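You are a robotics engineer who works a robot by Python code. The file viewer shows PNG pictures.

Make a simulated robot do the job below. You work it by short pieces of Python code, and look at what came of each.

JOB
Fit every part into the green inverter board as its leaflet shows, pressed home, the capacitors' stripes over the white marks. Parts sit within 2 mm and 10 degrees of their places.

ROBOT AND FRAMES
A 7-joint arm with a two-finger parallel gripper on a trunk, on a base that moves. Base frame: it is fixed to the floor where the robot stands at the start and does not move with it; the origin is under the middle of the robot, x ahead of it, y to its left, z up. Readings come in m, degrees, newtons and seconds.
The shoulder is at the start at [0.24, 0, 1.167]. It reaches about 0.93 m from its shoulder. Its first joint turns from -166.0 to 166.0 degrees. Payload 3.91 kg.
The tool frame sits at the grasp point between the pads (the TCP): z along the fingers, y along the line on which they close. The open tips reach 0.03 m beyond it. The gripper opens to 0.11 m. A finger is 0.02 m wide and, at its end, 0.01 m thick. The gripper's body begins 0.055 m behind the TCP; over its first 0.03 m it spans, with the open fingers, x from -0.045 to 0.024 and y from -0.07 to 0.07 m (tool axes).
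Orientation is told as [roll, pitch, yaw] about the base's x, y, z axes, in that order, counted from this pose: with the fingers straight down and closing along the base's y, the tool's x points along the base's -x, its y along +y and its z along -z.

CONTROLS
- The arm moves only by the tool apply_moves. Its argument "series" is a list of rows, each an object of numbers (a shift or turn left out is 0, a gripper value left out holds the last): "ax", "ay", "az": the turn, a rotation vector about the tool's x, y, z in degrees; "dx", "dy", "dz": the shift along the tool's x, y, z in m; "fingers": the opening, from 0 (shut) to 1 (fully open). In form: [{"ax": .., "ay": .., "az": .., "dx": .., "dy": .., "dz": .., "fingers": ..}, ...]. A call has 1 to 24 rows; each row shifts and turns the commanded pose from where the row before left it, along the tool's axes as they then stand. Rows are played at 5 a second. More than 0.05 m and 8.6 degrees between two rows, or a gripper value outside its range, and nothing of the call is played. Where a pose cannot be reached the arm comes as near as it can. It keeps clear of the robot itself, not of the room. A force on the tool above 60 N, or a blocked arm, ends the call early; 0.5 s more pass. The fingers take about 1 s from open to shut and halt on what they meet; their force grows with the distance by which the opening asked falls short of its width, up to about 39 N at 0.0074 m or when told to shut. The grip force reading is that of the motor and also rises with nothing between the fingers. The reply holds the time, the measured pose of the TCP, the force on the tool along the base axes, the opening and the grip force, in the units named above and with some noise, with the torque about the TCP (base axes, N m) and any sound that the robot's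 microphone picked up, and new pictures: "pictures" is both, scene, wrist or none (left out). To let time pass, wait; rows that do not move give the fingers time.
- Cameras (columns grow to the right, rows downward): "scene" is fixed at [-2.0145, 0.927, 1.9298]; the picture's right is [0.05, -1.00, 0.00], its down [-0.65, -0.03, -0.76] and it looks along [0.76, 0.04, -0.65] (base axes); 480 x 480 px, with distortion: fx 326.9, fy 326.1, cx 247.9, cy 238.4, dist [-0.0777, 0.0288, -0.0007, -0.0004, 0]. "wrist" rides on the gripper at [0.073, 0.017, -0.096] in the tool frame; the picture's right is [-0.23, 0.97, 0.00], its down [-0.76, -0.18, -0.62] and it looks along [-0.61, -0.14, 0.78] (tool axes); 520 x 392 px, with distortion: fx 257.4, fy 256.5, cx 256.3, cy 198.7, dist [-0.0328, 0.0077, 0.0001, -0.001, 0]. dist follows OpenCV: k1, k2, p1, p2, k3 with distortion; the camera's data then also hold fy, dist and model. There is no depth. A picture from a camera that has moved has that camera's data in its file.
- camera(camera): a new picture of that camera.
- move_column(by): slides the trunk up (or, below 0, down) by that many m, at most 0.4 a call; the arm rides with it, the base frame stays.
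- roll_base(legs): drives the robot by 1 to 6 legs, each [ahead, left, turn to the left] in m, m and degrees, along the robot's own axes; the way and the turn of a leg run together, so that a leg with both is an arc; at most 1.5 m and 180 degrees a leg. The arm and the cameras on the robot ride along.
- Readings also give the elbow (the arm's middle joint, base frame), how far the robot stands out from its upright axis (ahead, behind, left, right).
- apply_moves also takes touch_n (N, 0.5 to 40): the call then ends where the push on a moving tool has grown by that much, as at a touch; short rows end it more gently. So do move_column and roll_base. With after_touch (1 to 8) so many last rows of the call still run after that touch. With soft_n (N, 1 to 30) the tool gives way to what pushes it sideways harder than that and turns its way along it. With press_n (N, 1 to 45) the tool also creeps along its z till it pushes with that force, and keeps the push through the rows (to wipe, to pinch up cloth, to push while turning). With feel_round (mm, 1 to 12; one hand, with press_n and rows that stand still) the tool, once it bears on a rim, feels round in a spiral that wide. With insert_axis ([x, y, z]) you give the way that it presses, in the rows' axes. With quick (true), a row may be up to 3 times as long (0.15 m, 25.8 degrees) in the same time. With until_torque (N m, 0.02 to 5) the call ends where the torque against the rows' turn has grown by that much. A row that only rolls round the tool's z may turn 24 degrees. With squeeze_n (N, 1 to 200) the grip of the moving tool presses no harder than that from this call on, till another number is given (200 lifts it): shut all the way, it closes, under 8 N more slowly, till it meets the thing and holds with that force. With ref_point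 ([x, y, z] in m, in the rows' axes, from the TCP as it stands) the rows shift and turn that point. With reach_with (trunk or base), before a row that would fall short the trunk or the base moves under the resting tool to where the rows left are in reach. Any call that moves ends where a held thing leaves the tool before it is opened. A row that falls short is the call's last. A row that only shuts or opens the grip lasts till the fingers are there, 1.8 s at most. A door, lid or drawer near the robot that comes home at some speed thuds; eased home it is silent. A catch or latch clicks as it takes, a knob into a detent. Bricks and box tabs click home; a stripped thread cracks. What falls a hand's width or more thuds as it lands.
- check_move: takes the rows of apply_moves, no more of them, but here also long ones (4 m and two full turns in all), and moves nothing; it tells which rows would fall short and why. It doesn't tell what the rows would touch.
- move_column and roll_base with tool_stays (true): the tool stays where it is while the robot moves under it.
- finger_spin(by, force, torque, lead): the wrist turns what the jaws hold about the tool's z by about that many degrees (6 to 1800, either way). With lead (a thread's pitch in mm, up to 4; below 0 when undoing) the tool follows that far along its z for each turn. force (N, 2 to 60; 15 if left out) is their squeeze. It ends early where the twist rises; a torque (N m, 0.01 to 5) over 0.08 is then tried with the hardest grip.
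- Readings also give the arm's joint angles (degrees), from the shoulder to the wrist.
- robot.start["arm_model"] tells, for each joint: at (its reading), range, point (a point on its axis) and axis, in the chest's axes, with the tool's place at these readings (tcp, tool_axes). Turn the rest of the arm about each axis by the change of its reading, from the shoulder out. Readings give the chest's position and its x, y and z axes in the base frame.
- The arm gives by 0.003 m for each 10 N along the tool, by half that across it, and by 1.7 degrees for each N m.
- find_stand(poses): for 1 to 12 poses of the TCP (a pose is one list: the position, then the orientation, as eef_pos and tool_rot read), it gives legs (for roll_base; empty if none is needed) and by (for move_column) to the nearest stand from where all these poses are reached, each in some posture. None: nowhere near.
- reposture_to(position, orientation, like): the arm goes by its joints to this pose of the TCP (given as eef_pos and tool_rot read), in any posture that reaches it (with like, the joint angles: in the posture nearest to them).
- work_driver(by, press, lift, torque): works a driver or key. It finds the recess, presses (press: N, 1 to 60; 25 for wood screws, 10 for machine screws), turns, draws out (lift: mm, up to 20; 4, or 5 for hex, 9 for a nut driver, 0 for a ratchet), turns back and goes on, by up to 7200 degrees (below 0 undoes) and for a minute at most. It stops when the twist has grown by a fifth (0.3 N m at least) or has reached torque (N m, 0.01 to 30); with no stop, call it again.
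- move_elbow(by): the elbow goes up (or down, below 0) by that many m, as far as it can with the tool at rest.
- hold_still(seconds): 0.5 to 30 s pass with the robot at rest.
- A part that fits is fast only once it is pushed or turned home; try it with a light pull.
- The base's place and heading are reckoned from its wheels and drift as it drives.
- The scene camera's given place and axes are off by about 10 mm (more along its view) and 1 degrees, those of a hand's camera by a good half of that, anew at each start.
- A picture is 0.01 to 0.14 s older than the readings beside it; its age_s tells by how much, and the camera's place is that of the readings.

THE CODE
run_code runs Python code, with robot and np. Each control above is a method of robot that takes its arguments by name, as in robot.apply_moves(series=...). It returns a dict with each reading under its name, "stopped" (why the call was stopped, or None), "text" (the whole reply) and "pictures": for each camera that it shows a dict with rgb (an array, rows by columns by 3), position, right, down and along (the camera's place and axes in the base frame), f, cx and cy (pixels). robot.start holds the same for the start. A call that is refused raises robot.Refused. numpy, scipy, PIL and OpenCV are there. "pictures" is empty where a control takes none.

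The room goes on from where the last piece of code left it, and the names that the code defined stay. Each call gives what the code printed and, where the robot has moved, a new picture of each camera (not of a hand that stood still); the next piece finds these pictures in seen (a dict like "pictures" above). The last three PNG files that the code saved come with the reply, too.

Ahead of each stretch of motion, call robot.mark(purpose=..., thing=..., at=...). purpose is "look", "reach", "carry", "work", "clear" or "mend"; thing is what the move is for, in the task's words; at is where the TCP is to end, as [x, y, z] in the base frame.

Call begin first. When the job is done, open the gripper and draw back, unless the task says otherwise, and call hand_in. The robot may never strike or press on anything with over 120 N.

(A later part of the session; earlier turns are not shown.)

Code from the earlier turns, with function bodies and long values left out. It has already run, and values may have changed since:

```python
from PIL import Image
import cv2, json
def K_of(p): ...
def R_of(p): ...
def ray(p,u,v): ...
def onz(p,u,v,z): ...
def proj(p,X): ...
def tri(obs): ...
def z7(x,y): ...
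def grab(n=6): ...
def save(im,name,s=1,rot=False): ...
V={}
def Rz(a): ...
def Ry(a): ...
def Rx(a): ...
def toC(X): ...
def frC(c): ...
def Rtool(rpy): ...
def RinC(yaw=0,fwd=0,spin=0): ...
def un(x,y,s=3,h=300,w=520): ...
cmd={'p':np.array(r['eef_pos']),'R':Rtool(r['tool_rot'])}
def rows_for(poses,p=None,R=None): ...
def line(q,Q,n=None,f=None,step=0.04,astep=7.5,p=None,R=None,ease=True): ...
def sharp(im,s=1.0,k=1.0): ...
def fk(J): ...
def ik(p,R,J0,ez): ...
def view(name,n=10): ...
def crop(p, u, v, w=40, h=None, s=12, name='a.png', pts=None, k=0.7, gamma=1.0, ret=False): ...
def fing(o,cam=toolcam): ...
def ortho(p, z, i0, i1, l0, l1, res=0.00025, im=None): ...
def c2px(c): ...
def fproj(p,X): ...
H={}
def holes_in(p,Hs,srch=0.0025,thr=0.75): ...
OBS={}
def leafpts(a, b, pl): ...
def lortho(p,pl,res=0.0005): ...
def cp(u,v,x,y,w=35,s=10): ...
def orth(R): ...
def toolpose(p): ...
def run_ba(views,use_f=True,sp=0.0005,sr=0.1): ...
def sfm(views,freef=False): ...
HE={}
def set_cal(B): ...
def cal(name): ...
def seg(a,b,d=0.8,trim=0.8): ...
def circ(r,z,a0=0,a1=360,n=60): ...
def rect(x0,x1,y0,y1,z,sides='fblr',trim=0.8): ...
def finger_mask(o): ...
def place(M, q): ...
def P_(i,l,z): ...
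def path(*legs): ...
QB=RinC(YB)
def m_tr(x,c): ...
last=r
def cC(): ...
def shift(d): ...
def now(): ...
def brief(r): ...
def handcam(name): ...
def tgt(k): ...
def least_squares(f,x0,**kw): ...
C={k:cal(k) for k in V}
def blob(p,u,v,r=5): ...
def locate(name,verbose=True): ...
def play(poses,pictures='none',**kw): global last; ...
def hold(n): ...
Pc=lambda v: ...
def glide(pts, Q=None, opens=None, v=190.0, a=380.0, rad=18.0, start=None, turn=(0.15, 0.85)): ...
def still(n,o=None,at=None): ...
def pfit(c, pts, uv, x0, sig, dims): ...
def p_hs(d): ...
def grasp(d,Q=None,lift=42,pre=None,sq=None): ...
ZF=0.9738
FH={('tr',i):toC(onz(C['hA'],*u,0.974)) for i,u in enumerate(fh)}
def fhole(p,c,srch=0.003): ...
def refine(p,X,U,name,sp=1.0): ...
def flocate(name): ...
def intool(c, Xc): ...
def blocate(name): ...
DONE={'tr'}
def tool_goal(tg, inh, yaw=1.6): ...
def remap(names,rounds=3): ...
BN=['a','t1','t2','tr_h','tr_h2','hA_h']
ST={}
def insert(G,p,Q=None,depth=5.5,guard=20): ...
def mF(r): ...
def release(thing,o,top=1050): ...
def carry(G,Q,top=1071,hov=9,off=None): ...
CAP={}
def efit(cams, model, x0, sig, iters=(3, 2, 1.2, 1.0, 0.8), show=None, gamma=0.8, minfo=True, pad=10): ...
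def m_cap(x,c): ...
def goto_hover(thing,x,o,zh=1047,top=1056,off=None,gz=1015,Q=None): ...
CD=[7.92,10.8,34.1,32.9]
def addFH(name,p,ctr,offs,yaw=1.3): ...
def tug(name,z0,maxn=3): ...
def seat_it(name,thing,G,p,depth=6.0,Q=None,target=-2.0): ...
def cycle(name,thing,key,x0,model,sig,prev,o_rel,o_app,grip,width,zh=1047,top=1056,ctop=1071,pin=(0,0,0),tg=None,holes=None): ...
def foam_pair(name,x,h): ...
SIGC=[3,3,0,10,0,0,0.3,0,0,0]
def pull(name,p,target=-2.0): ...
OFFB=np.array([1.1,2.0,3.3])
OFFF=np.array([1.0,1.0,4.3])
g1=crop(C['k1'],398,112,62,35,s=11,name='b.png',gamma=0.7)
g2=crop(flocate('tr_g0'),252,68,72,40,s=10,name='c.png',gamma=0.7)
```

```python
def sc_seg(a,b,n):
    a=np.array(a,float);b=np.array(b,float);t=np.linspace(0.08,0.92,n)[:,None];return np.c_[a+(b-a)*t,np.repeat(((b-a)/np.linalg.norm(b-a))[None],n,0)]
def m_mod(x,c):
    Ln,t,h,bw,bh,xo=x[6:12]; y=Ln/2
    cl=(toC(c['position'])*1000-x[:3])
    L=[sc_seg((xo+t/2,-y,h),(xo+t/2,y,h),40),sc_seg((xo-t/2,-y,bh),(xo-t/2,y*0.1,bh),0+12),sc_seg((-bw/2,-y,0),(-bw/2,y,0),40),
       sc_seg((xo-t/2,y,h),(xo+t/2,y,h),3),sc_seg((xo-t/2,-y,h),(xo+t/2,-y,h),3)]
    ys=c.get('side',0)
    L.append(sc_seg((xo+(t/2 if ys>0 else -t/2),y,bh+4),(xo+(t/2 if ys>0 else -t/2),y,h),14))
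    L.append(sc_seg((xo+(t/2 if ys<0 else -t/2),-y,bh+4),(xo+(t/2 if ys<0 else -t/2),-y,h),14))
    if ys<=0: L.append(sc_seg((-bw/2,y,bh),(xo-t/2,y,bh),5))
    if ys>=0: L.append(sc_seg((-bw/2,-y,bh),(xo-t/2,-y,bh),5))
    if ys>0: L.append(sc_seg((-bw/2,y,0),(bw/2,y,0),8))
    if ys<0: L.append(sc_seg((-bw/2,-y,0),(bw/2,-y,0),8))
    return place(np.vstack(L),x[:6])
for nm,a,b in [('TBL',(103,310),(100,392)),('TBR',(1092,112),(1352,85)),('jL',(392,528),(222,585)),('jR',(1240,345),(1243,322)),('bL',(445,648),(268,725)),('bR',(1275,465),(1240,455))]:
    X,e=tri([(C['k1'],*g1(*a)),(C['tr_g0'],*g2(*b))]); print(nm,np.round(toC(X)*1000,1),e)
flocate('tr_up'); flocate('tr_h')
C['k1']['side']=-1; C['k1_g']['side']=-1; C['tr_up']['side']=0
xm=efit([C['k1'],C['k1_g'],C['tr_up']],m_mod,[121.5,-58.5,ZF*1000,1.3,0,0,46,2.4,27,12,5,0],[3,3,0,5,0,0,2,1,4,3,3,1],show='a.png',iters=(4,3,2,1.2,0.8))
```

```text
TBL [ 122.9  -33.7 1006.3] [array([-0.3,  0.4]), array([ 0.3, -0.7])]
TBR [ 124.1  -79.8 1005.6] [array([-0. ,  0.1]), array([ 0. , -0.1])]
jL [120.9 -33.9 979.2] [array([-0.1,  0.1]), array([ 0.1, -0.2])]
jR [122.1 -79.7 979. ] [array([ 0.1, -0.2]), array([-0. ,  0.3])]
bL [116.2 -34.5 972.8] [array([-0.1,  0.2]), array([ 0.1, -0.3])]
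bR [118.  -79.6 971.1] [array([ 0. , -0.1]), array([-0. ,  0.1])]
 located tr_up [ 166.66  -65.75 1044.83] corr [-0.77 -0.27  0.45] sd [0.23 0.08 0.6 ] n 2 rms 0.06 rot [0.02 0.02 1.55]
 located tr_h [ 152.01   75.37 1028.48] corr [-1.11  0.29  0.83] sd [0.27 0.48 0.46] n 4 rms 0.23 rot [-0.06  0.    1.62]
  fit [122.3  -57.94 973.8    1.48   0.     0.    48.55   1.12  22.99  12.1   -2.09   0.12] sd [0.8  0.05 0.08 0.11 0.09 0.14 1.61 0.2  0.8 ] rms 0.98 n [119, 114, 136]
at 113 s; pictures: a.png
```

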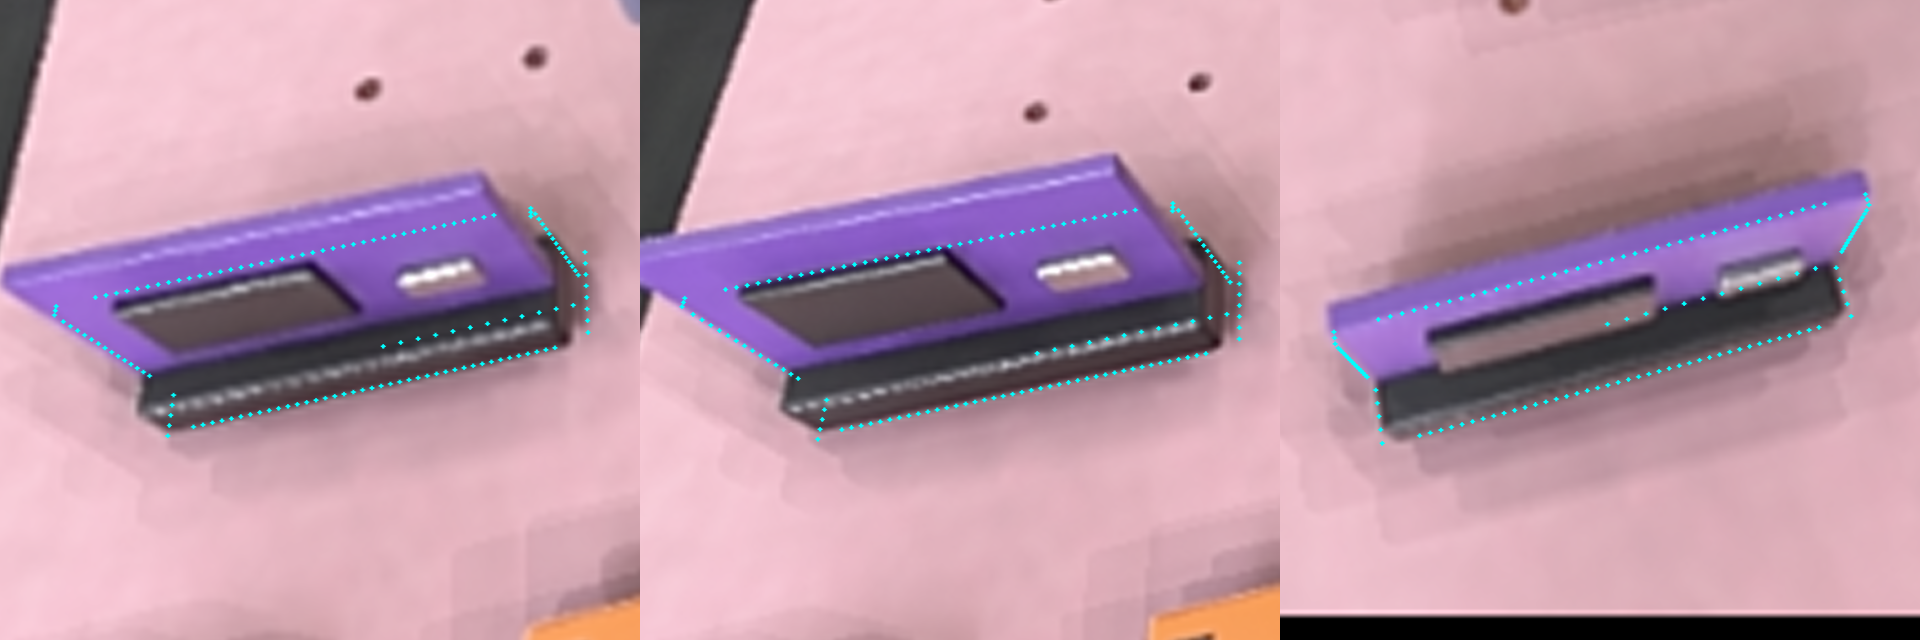

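```python
def m_mod(x,c):
    Ln,t,h,bw,bh,xo=x[6:12]; y=Ln/2
    L=[sc_seg((xo+t/2,-y,h),(xo+t/2,y,h),40),sc_seg((xo-t/2,y*0.75,bh),(xo-t/2,y,bh),5),sc_seg((xo-t/2,-y*0.42,bh),(xo-t/2,-y*0.25,bh),4),sc_seg((-bw/2,-y,0),(-bw/2,y,0),40),
       sc_seg((xo-t/2,y,h),(xo+t/2,y,h),3),sc_seg((xo-t/2,-y,h),(xo+t/2,-y,h),3)]
    ys=c.get('side',0)
    L.append(sc_seg((xo+(t/2 if ys>0 else -t/2),y,bh+4),(xo+(t/2 if ys>0 else -t/2),y,h),14))
    L.append(sc_seg((xo+(t/2 if ys<0 else -t/2),-y,bh+4),(xo+(t/2 if ys<0 else -t/2),-y,h),14))
    if ys<=0: L.append(sc_seg((-bw/2,y,bh),(xo-t/2,y,bh),5))
    if ys>=0: L.append(sc_seg((-bw/2,-y,bh),(xo-t/2,-y,bh),5))
    return place(np.vstack(L),x[:6])
xm=efit([C['k1'],C['k1_g'],C['tr_up']],m_mod,[122.3,-56.8,ZF*1000,1.3,0,0,46,2.2,33,12,6,0],[3,3,0,5,0,0,2,1,4,3,3,0],show='a.png',iters=(2,1.5,1.2,0.8))
print([ (H[('mod',i)]*1000).round(1) for i in range(3)])
o=ortho(C['k4_h'],HE['zb'],0.09,0.125,0.04,0.105,0.00005); save(o,'b.png')
```

```text
fit [121.87 -57.61 973.8    1.44   0.     0.    45.66   2.02  33.81  11.24   7.13   0.  ] sd [0.03 0.03 0.07 0.07 0.06 0.07 0.08 0.13] rms 0.76 n [128, 128, 133]
[array([106.4,  89.1, 976.9]), array([107. ,  64.1, 976.9]), array([107.3,  53. , 976.9])]
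at 113 s; pictures: a.png, b.png
```

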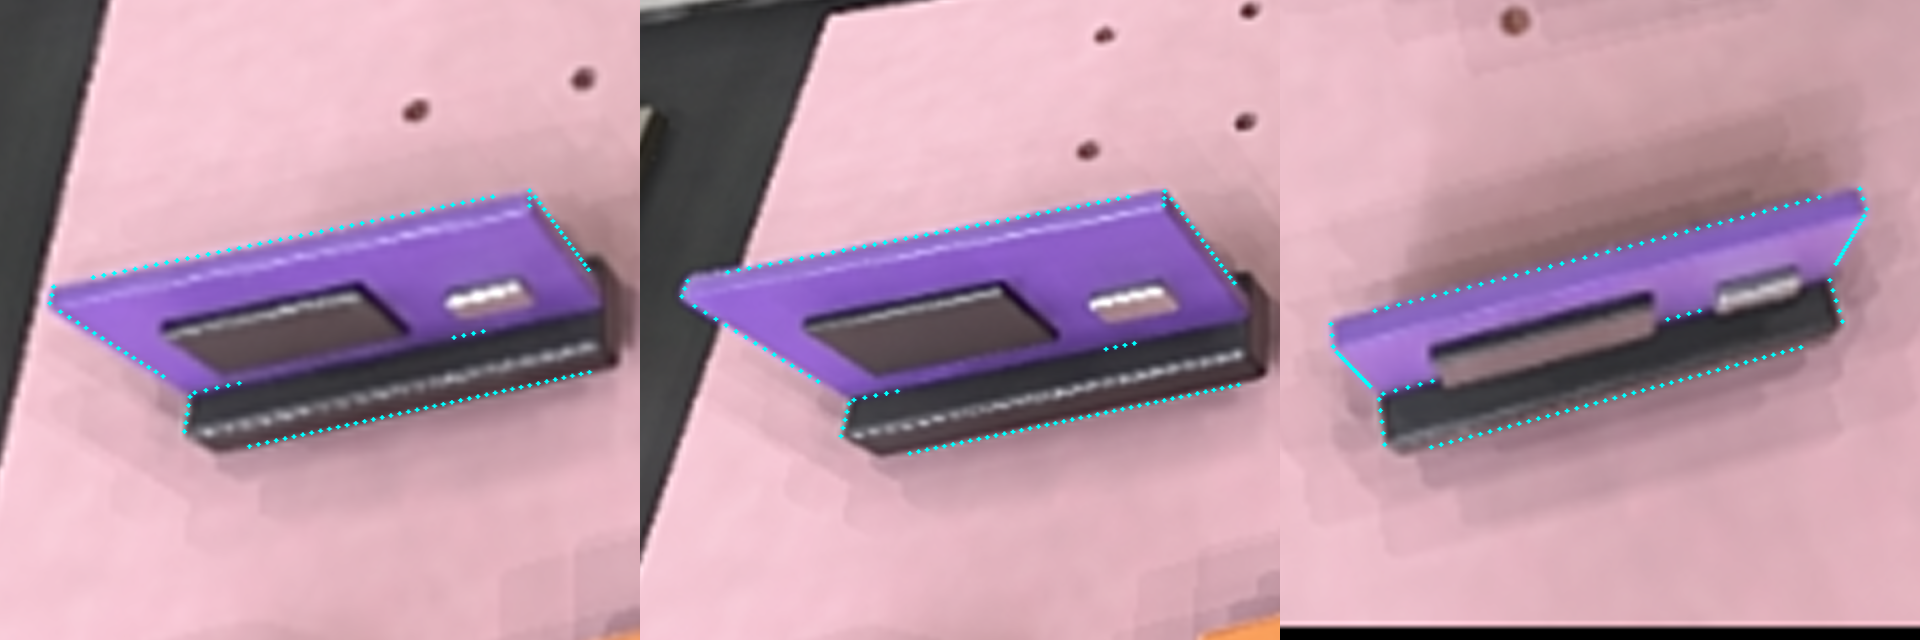

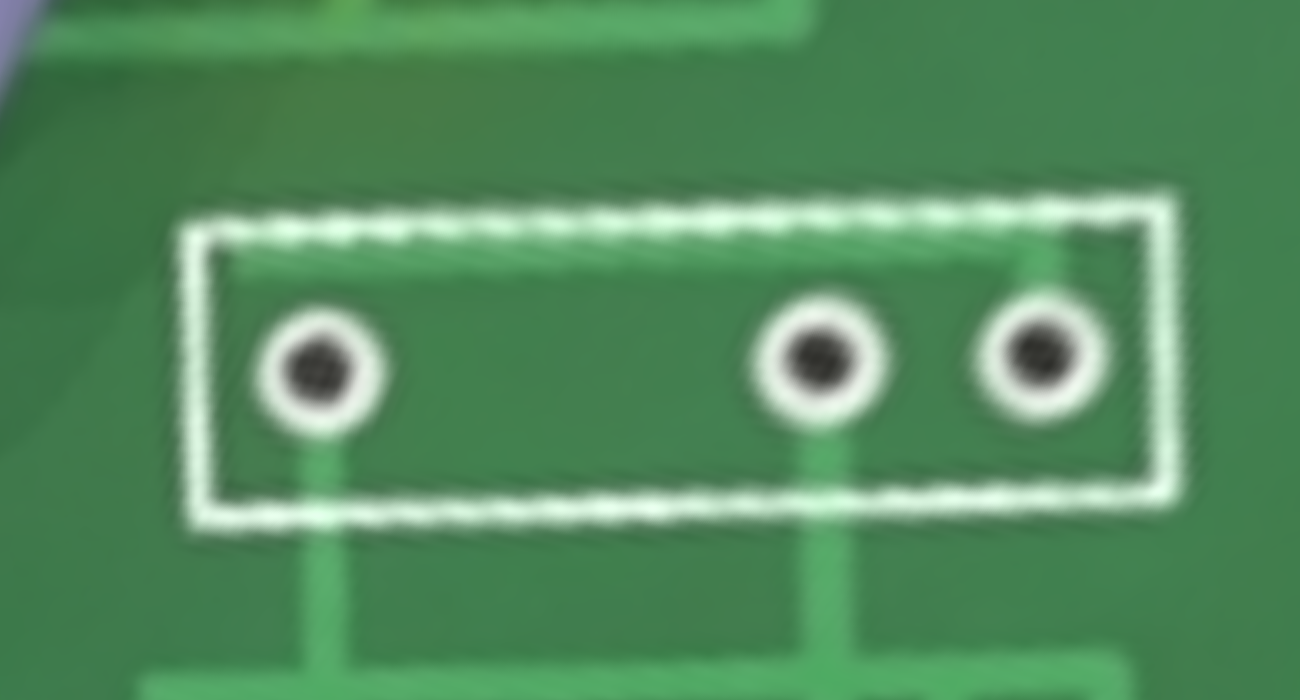

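```python
def fetch(name,thing,x0,model,sig,prev,o_rel,o_app,grip,width,T,zh=1047,top=1056,ctop=1071,**ek):
    release(prev,o_rel)
    goto_hover(thing,x0,o_app,zh=zh,top=top,off=OFFF,gz=ZF*1000+grip)
    view(name); p=flocate(name); shots=[]; ST['shots']=shots
    x=efit([p],model,x0,sig,show=True,**ek); shots+=HE['show']; ST['x']=x
    if np.linalg.norm(x[:2]-np.array(x0[:2]))>2.0 or abs(x[3]-1.3)>4: showshots(); print('CHECK part'); return False
    return fetch2(name,thing,x,model,sig,grip,width,T,ctop,**ek)
def fetch2(name,thing,x,model,sig,grip,width,T,ctop,**ek):
    p=C[name]; shots=ST['shots']
    d=np.array([x[0],x[1],ZF*1000+grip])-toC(p['tp'])*1000; print(' grasp move',d.round(2))
    r=grasp(d); view(name+'_g'); pg=flocate(name+'_g')
    xg=efit([pg],model,x,sig,**ek); inh=intool(pg,xg[:3]*1e-3); print(' in hand',inh.round(2)); ST['inh']=inh
    if abs(r['opening']*1000-width)>1.5: showshots(); print('CHECK grip'); return False
    G=tool_goal(T,inh)
    robot.mark(purpose="carry",thing=thing,at=Pc(G).tolist())
    r=carry(G,QB,top=ctop,off=OFFB)
    view(name+'_h'); p=blocate(name+'_h')
    xh=efit([handcam(name+'_h')],model,[*inh,0,0,0,*xg[6:]],sig,show=True,**ek); shots+=HE['show']; ST['xh']=xh
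    if len(OBS[name+'_h'])>=3: BN.append(name+'_h'); remap(BN); p=blocate(name+'_h')
    showshots(); return True
def showshots(): Image.fromarray(np.hstack([cv2.resize(s,(560,560)) for s in ST['shots']])).save('a.png')
Tm=lambda:(H[('mod',0)]+H[('mod',2)])*500
fetch('mod','purple module',xm,m_mod,[3,3,0,5,0,0,0,0,0,0,0,0],'big capacitor',28,58,33.2,45,Tm(),ctop=1060,iters=(2,1.5,1.2,0.8))
```

```text
t 113.9 pos [ 110.9  137.5 1018.7] rot [0.03 0.03 1.62] cmd [ 110.2  134.8 1015.5] F [-0.1 -0.   0.2] M [-0.01 -0.01  0.01] open 28.3 gf 0.0 stop None J7 -105.9
   | joints allow a turn about the tool's z of: [280.0, -60.0]
   | stops so far: 1
t 116.1 pos [ 122.6  -55.7 1045.7] rot [0.01 0.13 1.74] cmd [ 120.9  -58.6 1042.7] F [-1.1  0.3 -0.7] M [0.03 0.02 0.01] open 58.5 gf 0.2 stop None J7 -130.0
   | joints allow a turn about the tool's z of: [310.0, -40.0]
   | stops so far: 1
 located mod [ 121.45  -57.04 1046.2 ] corr [-1.18 -1.32  0.47] sd [0.09 0.06 0.1 ] n 15 rms 0.11 rot [0.05 0.13 1.72]
  fit [121.66 -57.53 973.8    1.31   0.     0.    45.66   2.02  33.81  11.24   7.13   0.  ] sd [0.03 0.04 0.14] rms 0.4 n [133]
 grasp move [  0.21  -0.49 -39.2 ]
t 118.8 pos [ 122.6  -56.  1006.1] rot [-0.06 -0.03  1.57] cmd [ 121.1  -59.1 1003.5] F [ 0.6 -0.   0.3] M [-0.01 -0.01  0.01] open 44.9 gf 38.8 stop None J7 -129.3
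   | mean force: [0.04, -0.17, -0.08]
   | joints allow a turn about the tool's z of: [300.0, -40.0]
   | stops so far: 1
 located mod_g [ 122.51  -57.26 1006.91] corr [-0.14 -1.28  0.86] sd [0.08 0.05 0.09] n 11 rms 0.18 rot [-0.03 -0.    1.63]
  fit [121.71 -57.53 973.8    1.48   0.     0.    45.66   2.02  33.81  11.24   7.13   0.  ] sd [0.08 3.   0.14] rms 0.39 n [83]
 in hand [ -0.81  -0.23 -33.11]
t 121.0 pos [ 108.5   71.3 1019.2] rot [-0.06  0.12  1.62] cmd [ 106.5   69.3 1015.7] F [-0.8 -0.  -0.4] M [-0.    0.03 -0.01] open 44.9 gf 39.0 stop None J7 -112.1
   | joints allow a turn about the tool's z of: [290.0, -60.0]
   | stops so far: 1
 located mod_h [ 109.33   70.73 1018.91] corr [ 0.87 -0.55 -0.26] sd [0.04 0.04 0.08] n 8 rms 0.07 rot [-0.06  0.12  1.63]
  fit [ -0.63  -0.23 -33.11  -0.77   0.     0.    45.66   2.02  33.81  11.24   7.13   0.  ] sd [0.05 3.   0.17] rms 0.48 n [85]
 located mod_h [ 109.31   70.8  1018.97] corr [ 0.85 -0.49 -0.19] sd [0.04 0.04 0.07] n 11 rms 0.15 rot [-0.09  0.09  1.65]
at 121 s; pictures: scene, wrist, a.png
```

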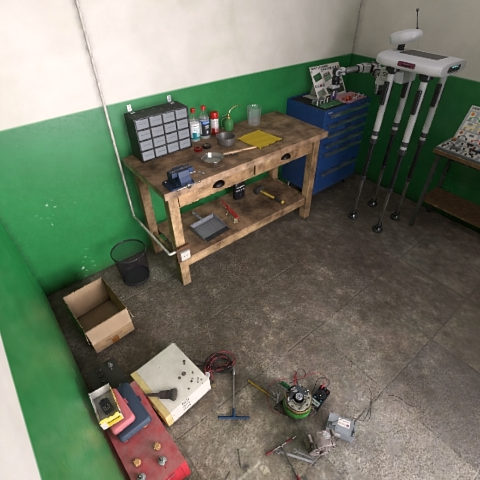

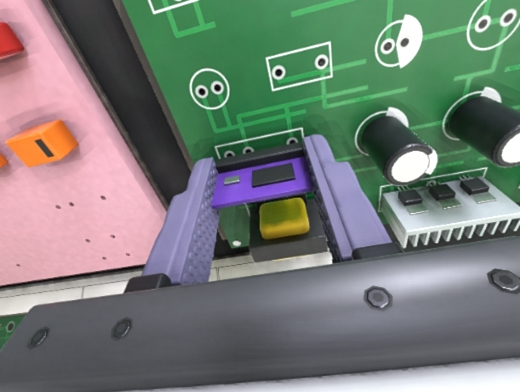

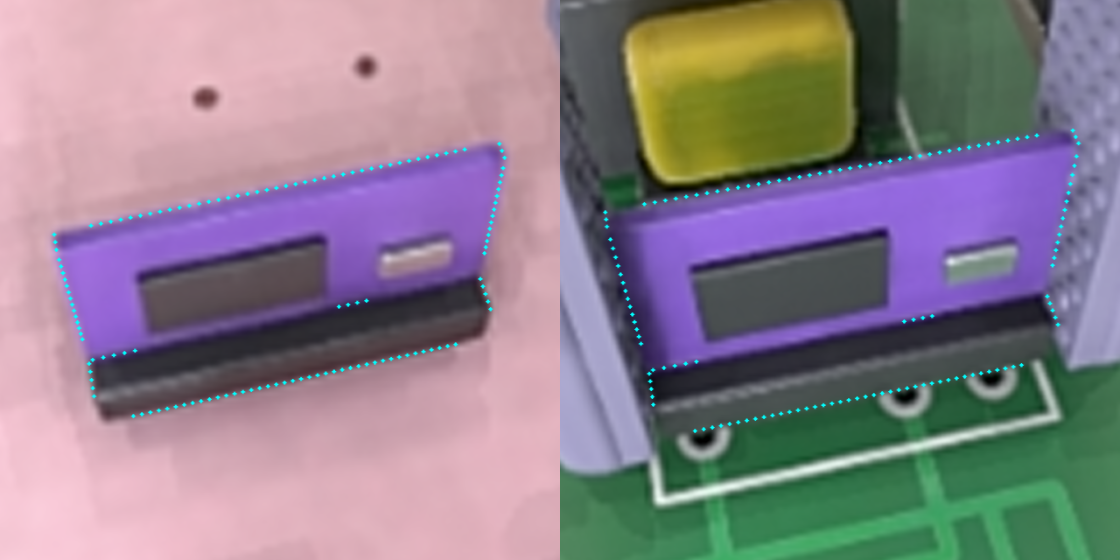

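```python
CUR={'k':None}
def blocate(name):
    p=cal(name); ob=holes_in(p,{k:v for k,v in H.items() if k[0] not in DONE and k[0]!=CUR['k']},0.003); m=finger_mask(p['open'])
    ob={k:u for k,u in ob.items() if not m[int(u[1]),int(u[0])]}; OBS[name]=ob; ks=list(ob)
    if len(ks)<1: print(' no holes',name); C[name]=p; return p
    C[name]=refine(p,frC(np.array([H[k] for k in ks])),np.array([ob[k] for k in ks]),name); return C[name]
CUR['k']='mod'; p=blocate('mod_h')
print({v:[k for k in OBS[v] if k[0] in DONE or k[0]=='mod'] for v in BN if v.endswith('_h')}.keys())
for v,k0 in (('hA_h','hs1'),('hB_h','hs2'),('k1_h','c1'),('k2_h','c2'),('k3_h','c3'),('k4_h','c4')): print(v,[k for k in OBS[v] if k[0]==k0])
remap(BN); p=blocate('mod_h'); print([ (H[('mod',i)]*1000).round(2) for i in range(3)])
pf=dict(p); ob={k:fhole(p,c) for k,c in FH.items() if k[0]=='tr'}
for k,u in ob.items(): 
    if u is not None: print(k,((toC(onz(p,*u,ZF))-FH[k])*1000).round(2))
for o in (18,-7,-18):
    c=np.r_[(ST['x'][:2]+(Rz(1.3)@[0,o,0])[:2])*1e-3,ZF]; u=fhole(p,c); print(o,None if u is None else ((toC(onz(p,*u,ZF))-c)*1000).round(2))
```

```text
located mod_h [ 109.29   70.74 1018.89] corr [ 0.83 -0.54 -0.28] sd [0.04 0.04 0.08] n 8 rms 0.05 rot [-0.06  0.12  1.62]
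dict_keys(['tr_h', 'hA_h', 'hB_h', 'k1_h', 'k2_h', 'k3_h', 'k4_h', 'mod_h'])
hA_h [('hs1', 1)]
hB_h [('hs2', 1)]
k1_h []
k2_h []
k3_h []
k4_h []
 located mod_h [ 109.27   70.76 1018.88] corr [ 0.81 -0.53 -0.28] sd [0.04 0.04 0.08] n 8 rms 0.05 rot [-0.06  0.12  1.62]
[array([106.32,  89.13, 976.92]), array([106.89,  64.1 , 976.92]), array([107.16,  53.08, 976.92])]
('tr', 0) [0.34 0.34 0.  ]
('tr', 1) [0.17 0.33 0.  ]
('tr', 2) [0.59 0.67 0.  ]
('tr', 3) [0.3  0.42 0.  ]
18 [0.43 0.48 0.  ]
-7 [0.57 0.62 0.  ]
-18 [0.62 0.65 0.  ]
at 121 s; pictures: none, as the robot has not moved
```

```python
G=tool_goal(Tm(),[-0.6,0.1,-33.1]); print(G-toC(p['tp'])*1000)
ok,p=seat_it('mod','purple module',G,p,depth=5.6); print(ok)
crop(p,262,160,70,55,s=8,name='a.png',gamma=0.8)
```

```text
[-1.926   0.2619 -8.8692]
t 123.0 pos [ 107.1   72.1 1010.9] rot [ 0.04 -0.49  1.58] cmd [ 104.6   69.6 1001.3] F [ 1.6  0.4 13.4] M [-0.03 -0.02  0.02] open 44.9 gf 39.1 stop None J7 -111.3
   | mean force: [-0.04, 1.2, 13.87]
   | joints allow a turn about the tool's z of: [290.0, -60.0]
   | heard: snap
   | stops so far: 1
 located mod_p [ 107.1    71.47 1010.3 ] corr [-0.04 -0.67 -0.61] sd [0.04 0.04 0.07] n 7 rms 0.04 rot [ 0.02 -0.49  1.56]
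 to goal [ 0.24 -0.45 -0.29]
t 123.9 pos [ 107.1   72.1 1011. ] rot [ 0.03 -0.37  1.57] cmd [ 104.8   69.8 1008.3] F [ 3.3  2.  -2.7] M [ 0.05 -0.08  0.05] open 44.9 gf 38.8 stop None J7 -111.3
   | mean force: [1.03, 2.48, -2.3]
   | joints allow a turn about the tool's z of: [290.0, -60.0]
   | stops so far: 1
 located mod_q [ 107.16   71.47 1010.36] corr [ 0.07 -0.66 -0.61] sd [0.04 0.04 0.07] n 7 rms 0.04 rot [ 0.02 -0.37  1.56]
 PULL force [ 2.9  1.6 -2.5] rose by 0.05
True
at 124 s; pictures: scene, wrist, a.png
```

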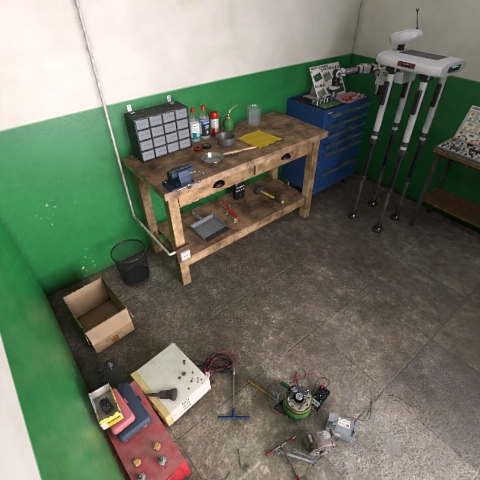

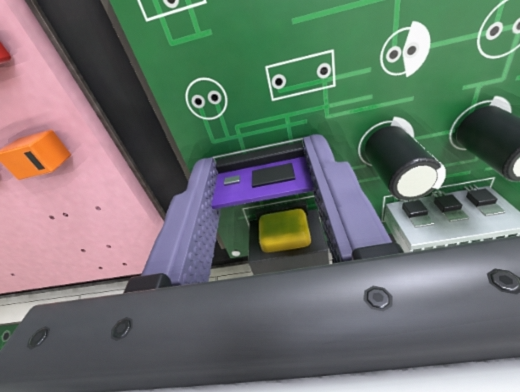

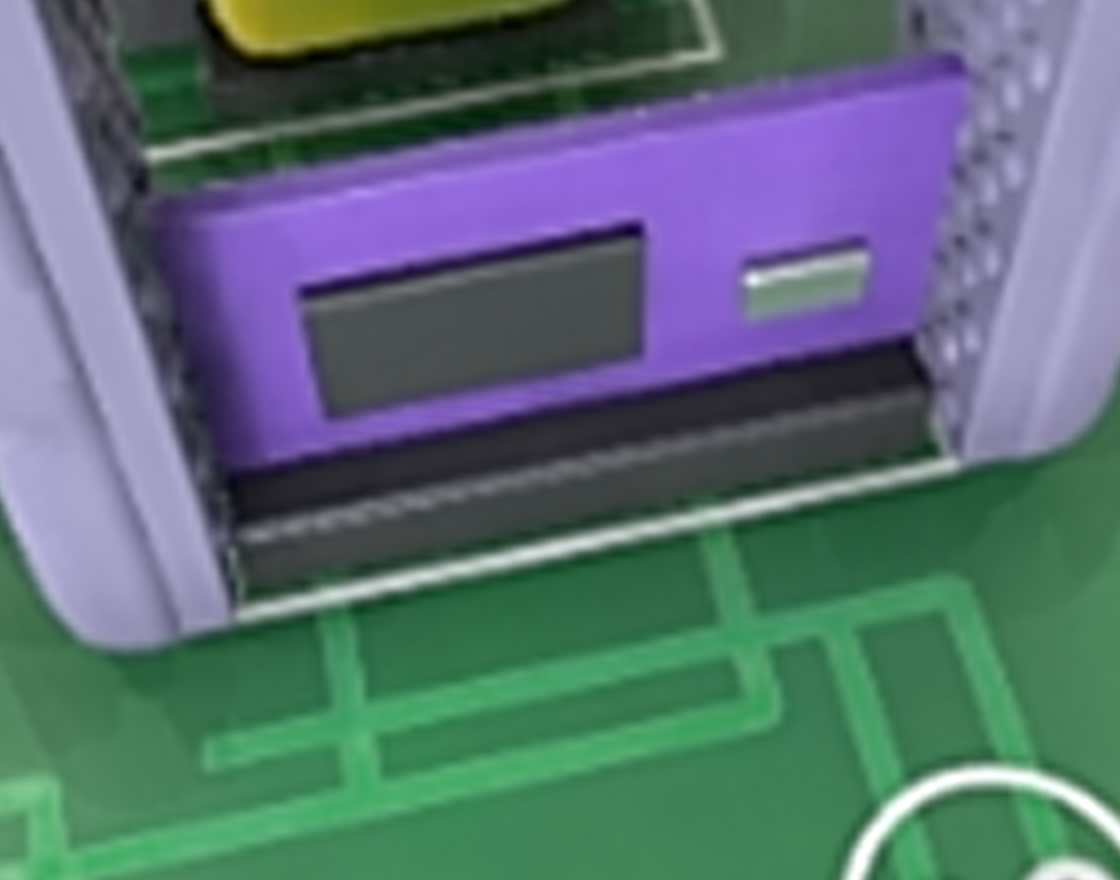

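```python
DONE.add('mod')
for i,o in enumerate((18,-7,-18)): FH[('mod',i)]=np.r_[(ST['x'][:2]+[0.1,0.05]+(Rz(1.3)@[0,o,0])[:2])*1e-3,ZF]
for v in ('k1','k2','k3','k4','mod'): flocate(v)
save(V['k2']['rgb'][:150],'a.png',3,True)
save(V['k4']['rgb'][:150],'b.png',3,True)
o=np.vstack([ortho(C['k2_h'],HE['zb'],0.05,0.085,0.155,0.295,0.0001),ortho(C['mod_h'],HE['zb'],0.05,0.085,0.035,0.175,0.0001)[:,:1400]]); save(o,'c.png')
```

```text
located k1 [ 122.74 -135.4  1047.01] corr [-1.78 -0.33 -0.12] sd [0.08 0.09 0.1 ] n 7 rms 0.15 rot [-0.01 -0.09  1.63]
 located k2 [ 126.52 -184.28 1048.56] corr [ 0.67 -0.07 -0.14] sd [0.07 0.07 0.07] n 10 rms 0.07 rot [0.03 0.07 1.72]
 located k3 [ 126.63 -237.19 1046.34] corr [ 0.52 -0.66  1.12] sd [0.08 0.06 0.12] n 8 rms 0.06 rot [-0.01  0.08  1.62]
 located k4 [ 127.04 -285.82 1046.21] corr [ 0.22 -0.89  1.03] sd [0.08 0.06 0.11] n 10 rms 0.11 rot [0.04 0.01 1.59]
 located mod [ 121.45  -57.04 1046.2 ] corr [-1.18 -1.32  0.47] sd [0.09 0.06 0.1 ] n 15 rms 0.11 rot [0.05 0.13 1.72]
at 124 s; pictures: a.png, b.png, c.png
```

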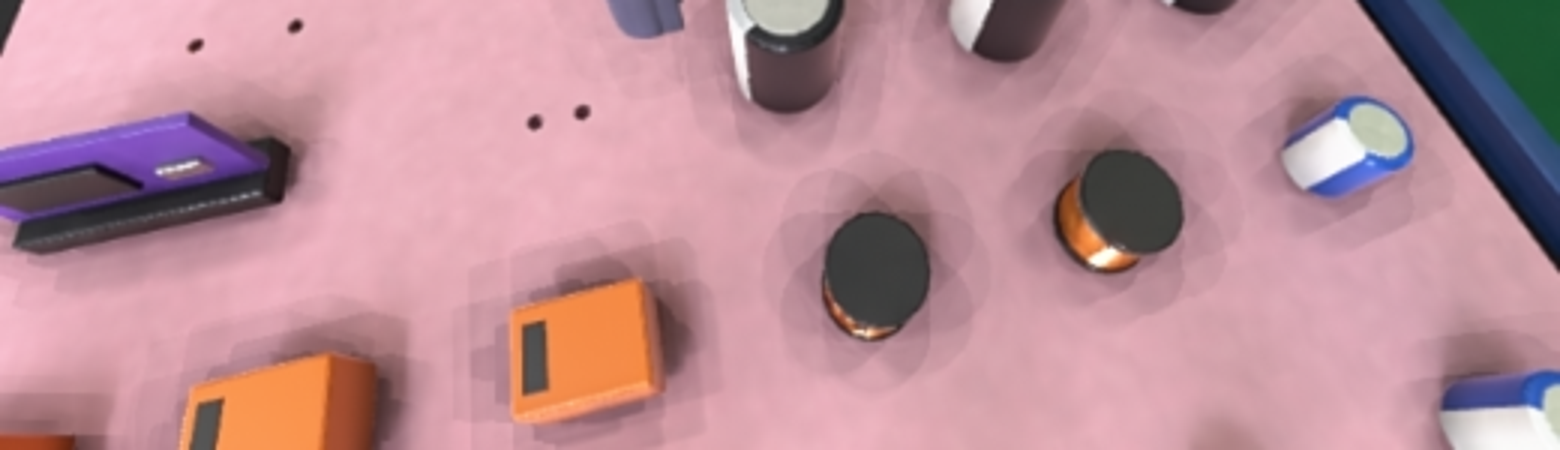

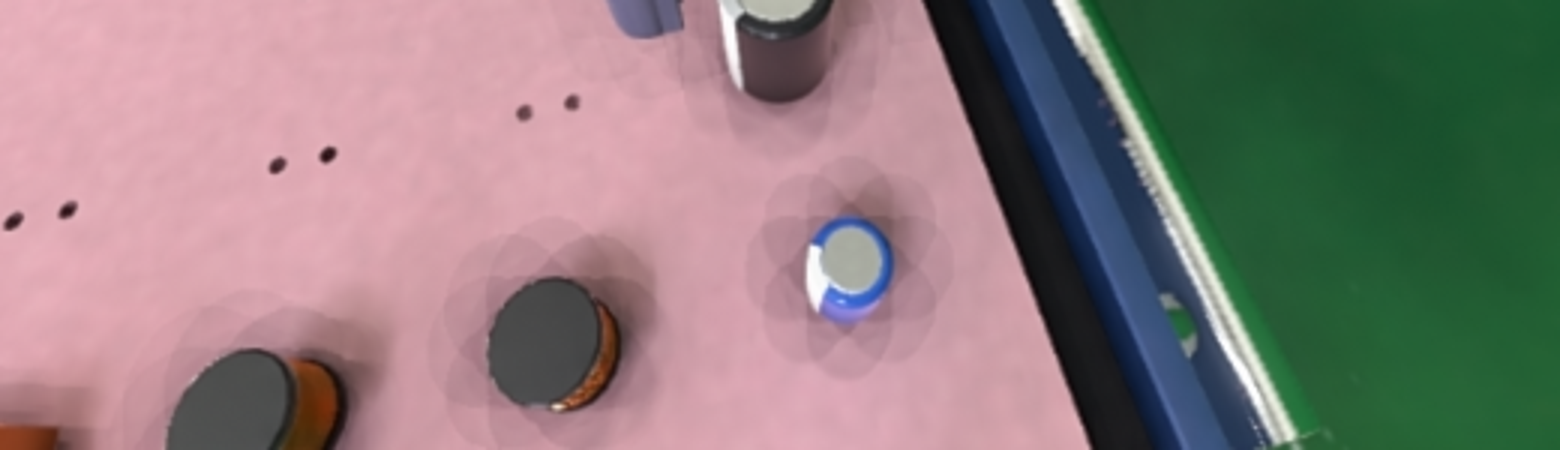

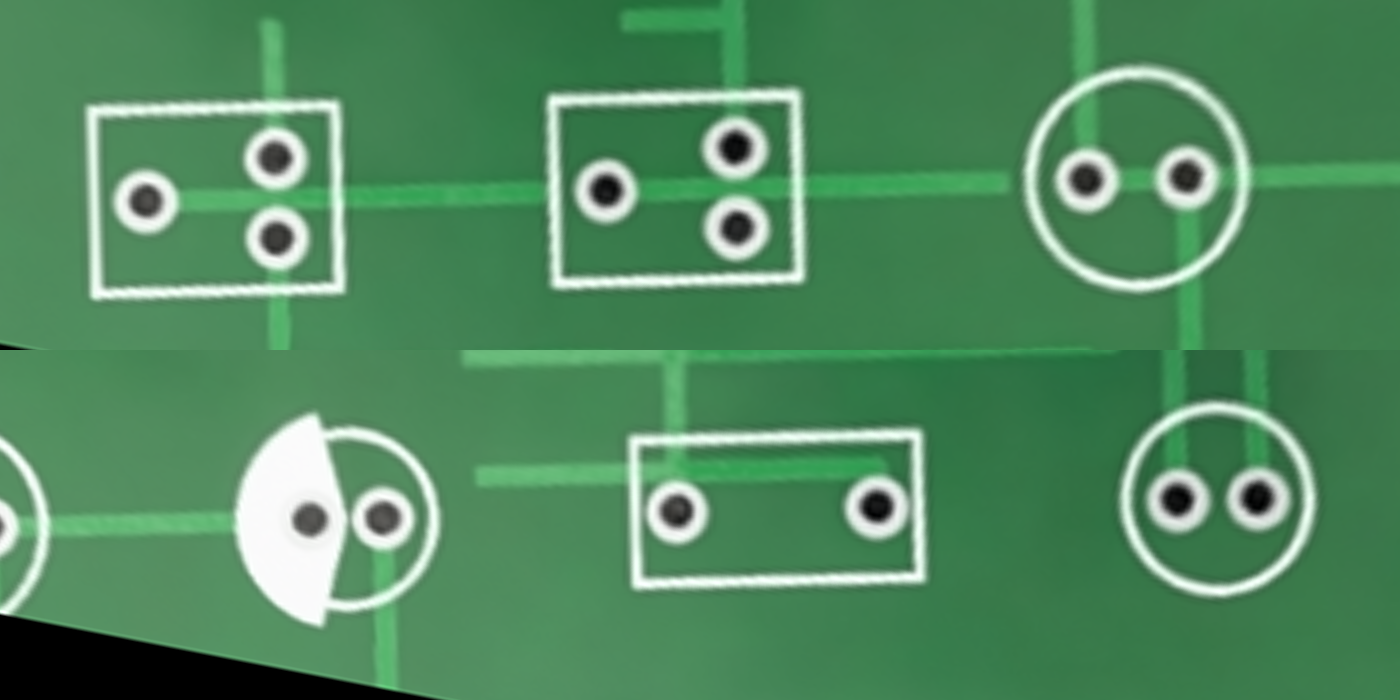

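```python
def box_sil(a,b,h,x,c,key):
    # silhouette edges of an upright box; which ones is fixed at the first call for this camera and part
    if key not in c.setdefault('sil',{}):
        v=Rz(x[3]).T@(toC(c['position'])*1000-x[:3]); c['sil'][key]=(v[0]<-a/2,v[0]>a/2,v[1]>b/2,v[1]<-b/2)
    fF,fB,fL,fR=c['sil'][key]; A,B=a/2,b/2; L=[]
    for vis,p,q,n in((fF,(-A,-B),(-A,B),22),(fB,(A,-B),(A,B),22),(fL,(-A,B),(A,B),14),(fR,(-A,-B),(A,-B),14)):
        z=0 if vis else h; L.append(sc_seg((*p,z),(*q,z),n))
    for v1,v2,p in((fF,fL,(-A,B)),(fF,fR,(-A,-B)),(fB,fL,(A,B)),(fB,fR,(A,-B))):
        if v1!=v2: L.append(sc_seg((*p,1),(*p,h-1),8))
    return np.vstack(L)
def m_rel(x,c):
    a,b,h,my,mw,ml=x[6:12]
    Bx=box_sil(a,b,h,x,c,(round(x[0]/15),round(x[1]/15)))
    y0,y1=my-mw/2,my+mw/2; e=ml/2
    Mk=np.vstack([sc_seg((-e,y0,h),(e,y0,h),12),sc_seg((e,y0,h),(e,y1,h),4),sc_seg((e,y1,h),(-e,y1,h),12),sc_seg((-e,y1,h),(-e,y0,h),4)])
    return (*place(np.vstack([Bx,Mk]),x[:6]),np.r_[np.zeros(len(Bx)),-np.ones(len(Mk))])
REL={};sh=[]
for nm,x0,vs in [('rA',(76.0,-45.0),['mod','k1']),('rB',(77,-94),['mod','k1']),('rC',(78,-143),['mod','k1','k2'])]:
    pass
for nm,o in dict(rA=[('k1',(455,8)),('t1',un(866,758))],rB=[('k1',(345,37)),('t1',un(1024,708)),('t2',un(1000,895))],rC=[('k1',(244,62)),('t1',un(1171,664)),('k2',un(535,358,h=150))],
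   iA=[('k1',(141,90)),('k2',un(877,270,h=150)),('t2',un(1465,746))],iB=[('k2',un(1130,203,h=150)),('k4',un(545,343,h=150))],bA=[('k2',un(1377,130,h=150)),('k4',un(851,258,h=150))]).items():
    X,e=tri([(C[k],*px) for k,px in o]); print(nm,np.round(toC(X)*1000,1),e)
save(V['mod']['rgb'][:150],'a.png',3,True)
```

```text
rA [ 75.4 -34.3 991.1] [array([-0.2,  1.1]), array([-0.1, -0.6])]
rB [ 78.  -84.5 990.3] [array([-1.1,  2.6]), array([0.8, 0.6]), array([-1. , -3.4])]
rC [  77.6 -134.6  991.7] [array([-0.3, -0.2]), array([-0. , -0.2]), array([0.2, 0.7])]
iA [  79.1 -191.8  991.3] [array([ 0.1, -0.6]), array([0., 1.]), array([-0.3, -0.3])]
iB [  79.4 -238.5  992.2] [array([-0.1, -0.2]), array([0. , 0.2])]
bA [  81.  -288.7  994.4] [array([0. , 0.1]), array([-0. , -0.1])]
at 124 s; pictures: a.png
```

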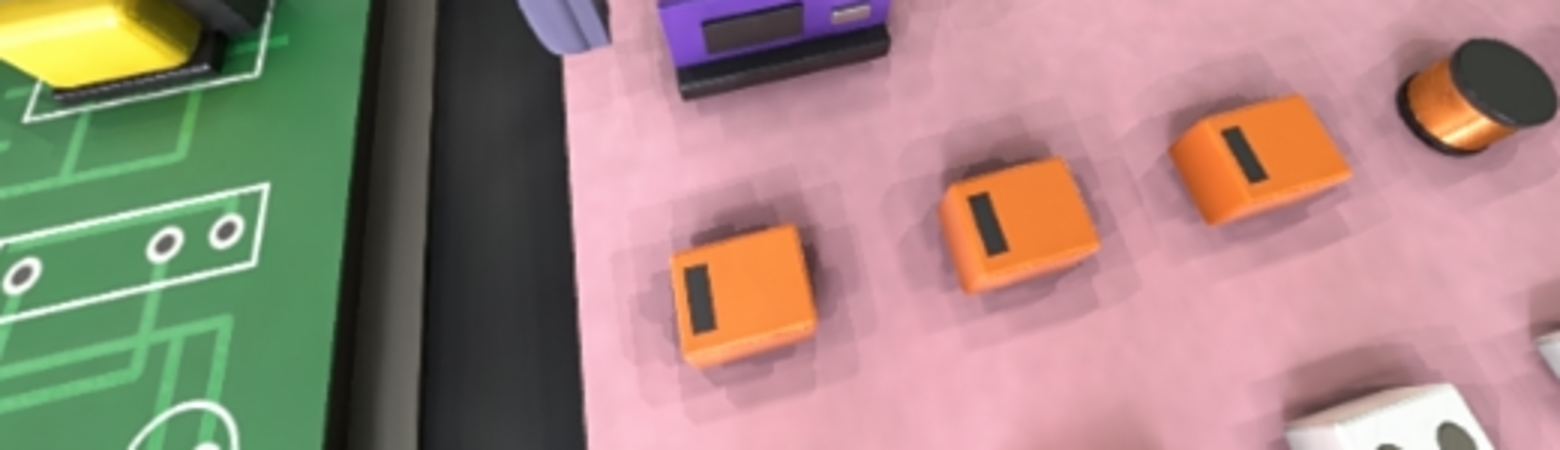

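```python
def cyl_sil(r,h,x,c,z0=1,z1=None):
    v=Rz(x[3]).T@(toC(c['position'])*1000-x[:3]); d=np.hypot(v[0],v[1]); a0=np.degrees(np.arctan2(v[1],v[0])); al=np.degrees(np.arccos(min(r/d,0.999)))
    return a0,al
def m_ind(x,c):
    r,h=x[6:8]; a0,al=cyl_sil(r,h,x,c)
    top=circ(r,h,a0+al+5,a0+360-al-5,44); bot=circ(r,0,a0-al+12,a0+al-8,22)
    return (*place(np.vstack([top,bot]),x[:6]),-np.ones(66))
sh=[]
for nm,x0,vs in [('rA',(75.4,-41.3),['mod','mod_g','k1']),('rB',(76.6,-91.3),['mod','k1','k1_g']),('rC',(77.6,-141.5),['mod','k1','k2'])]:
    REL[nm]=efit([C[v] for v in vs],m_rel,[*x0,ZF*1000,1.3,0,0,16,22,17.5,7,4,11],[3,3,0,5,0,0,1,1,3,1,1,1],show=True,iters=(2.5,1.5,1,0.8)); sh.append(np.hstack([cv2.resize(i,(340,340)) for i in HE['show']]))
for nm,x0,vs in [('iA',(78.7,-191.3),['k1','k2','k3']),('iB',(79.6,-238.5),['k2','k3','k4'])]:
    REL[nm]=efit([C[v] for v in vs],m_ind,[*x0,ZF*1000,1.3,0,0,9.5,18],[3,3,0,0,0,0,1,3],show=True,iters=(2.5,1.5,1,0.8)); sh.append(np.hstack([cv2.resize(i,(340,340)) for i in HE['show']]))
Image.fromarray(np.vstack(sh)).save('a.png')
```

```text
fit [ 75.36 -41.58 973.8    1.59   0.     0.    15.37  21.75  17.67   6.99   3.98  10.  ] sd [0.02 0.02 0.14 0.04 0.05 0.08 0.03 0.04 0.08] rms 0.57 n [120, 120, 72]
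  fit [ 76.64 -91.55 973.8    1.41   0.     0.    15.25  21.38  18.09   6.92   3.96   9.9 ] sd [0.02 0.02 0.15 0.04 0.05 0.07 0.03 0.04 0.09] rms 0.74 n [120, 120, 120]
  fit [  77.68 -141.49  973.8     1.57    0.      0.     15.34   21.34   17.95    6.91    3.93    9.89] sd [0.02 0.03 0.14 0.04 0.06 0.06 0.04 0.05 0.08] rms 0.55 n [120, 120, 120]
  fit [  78.81 -191.59  973.8     1.3     0.      0.      8.87   19.25] sd [0.02 0.02 0.02 0.11] rms 0.49 n [66, 66, 66]
  fit [  79.85 -238.64  973.8     1.3     0.      0.      8.87   19.35] sd [0.02 0.02 0.02 0.11] rms 0.51 n [66, 66, 66]
at 124 s; pictures: a.png
```

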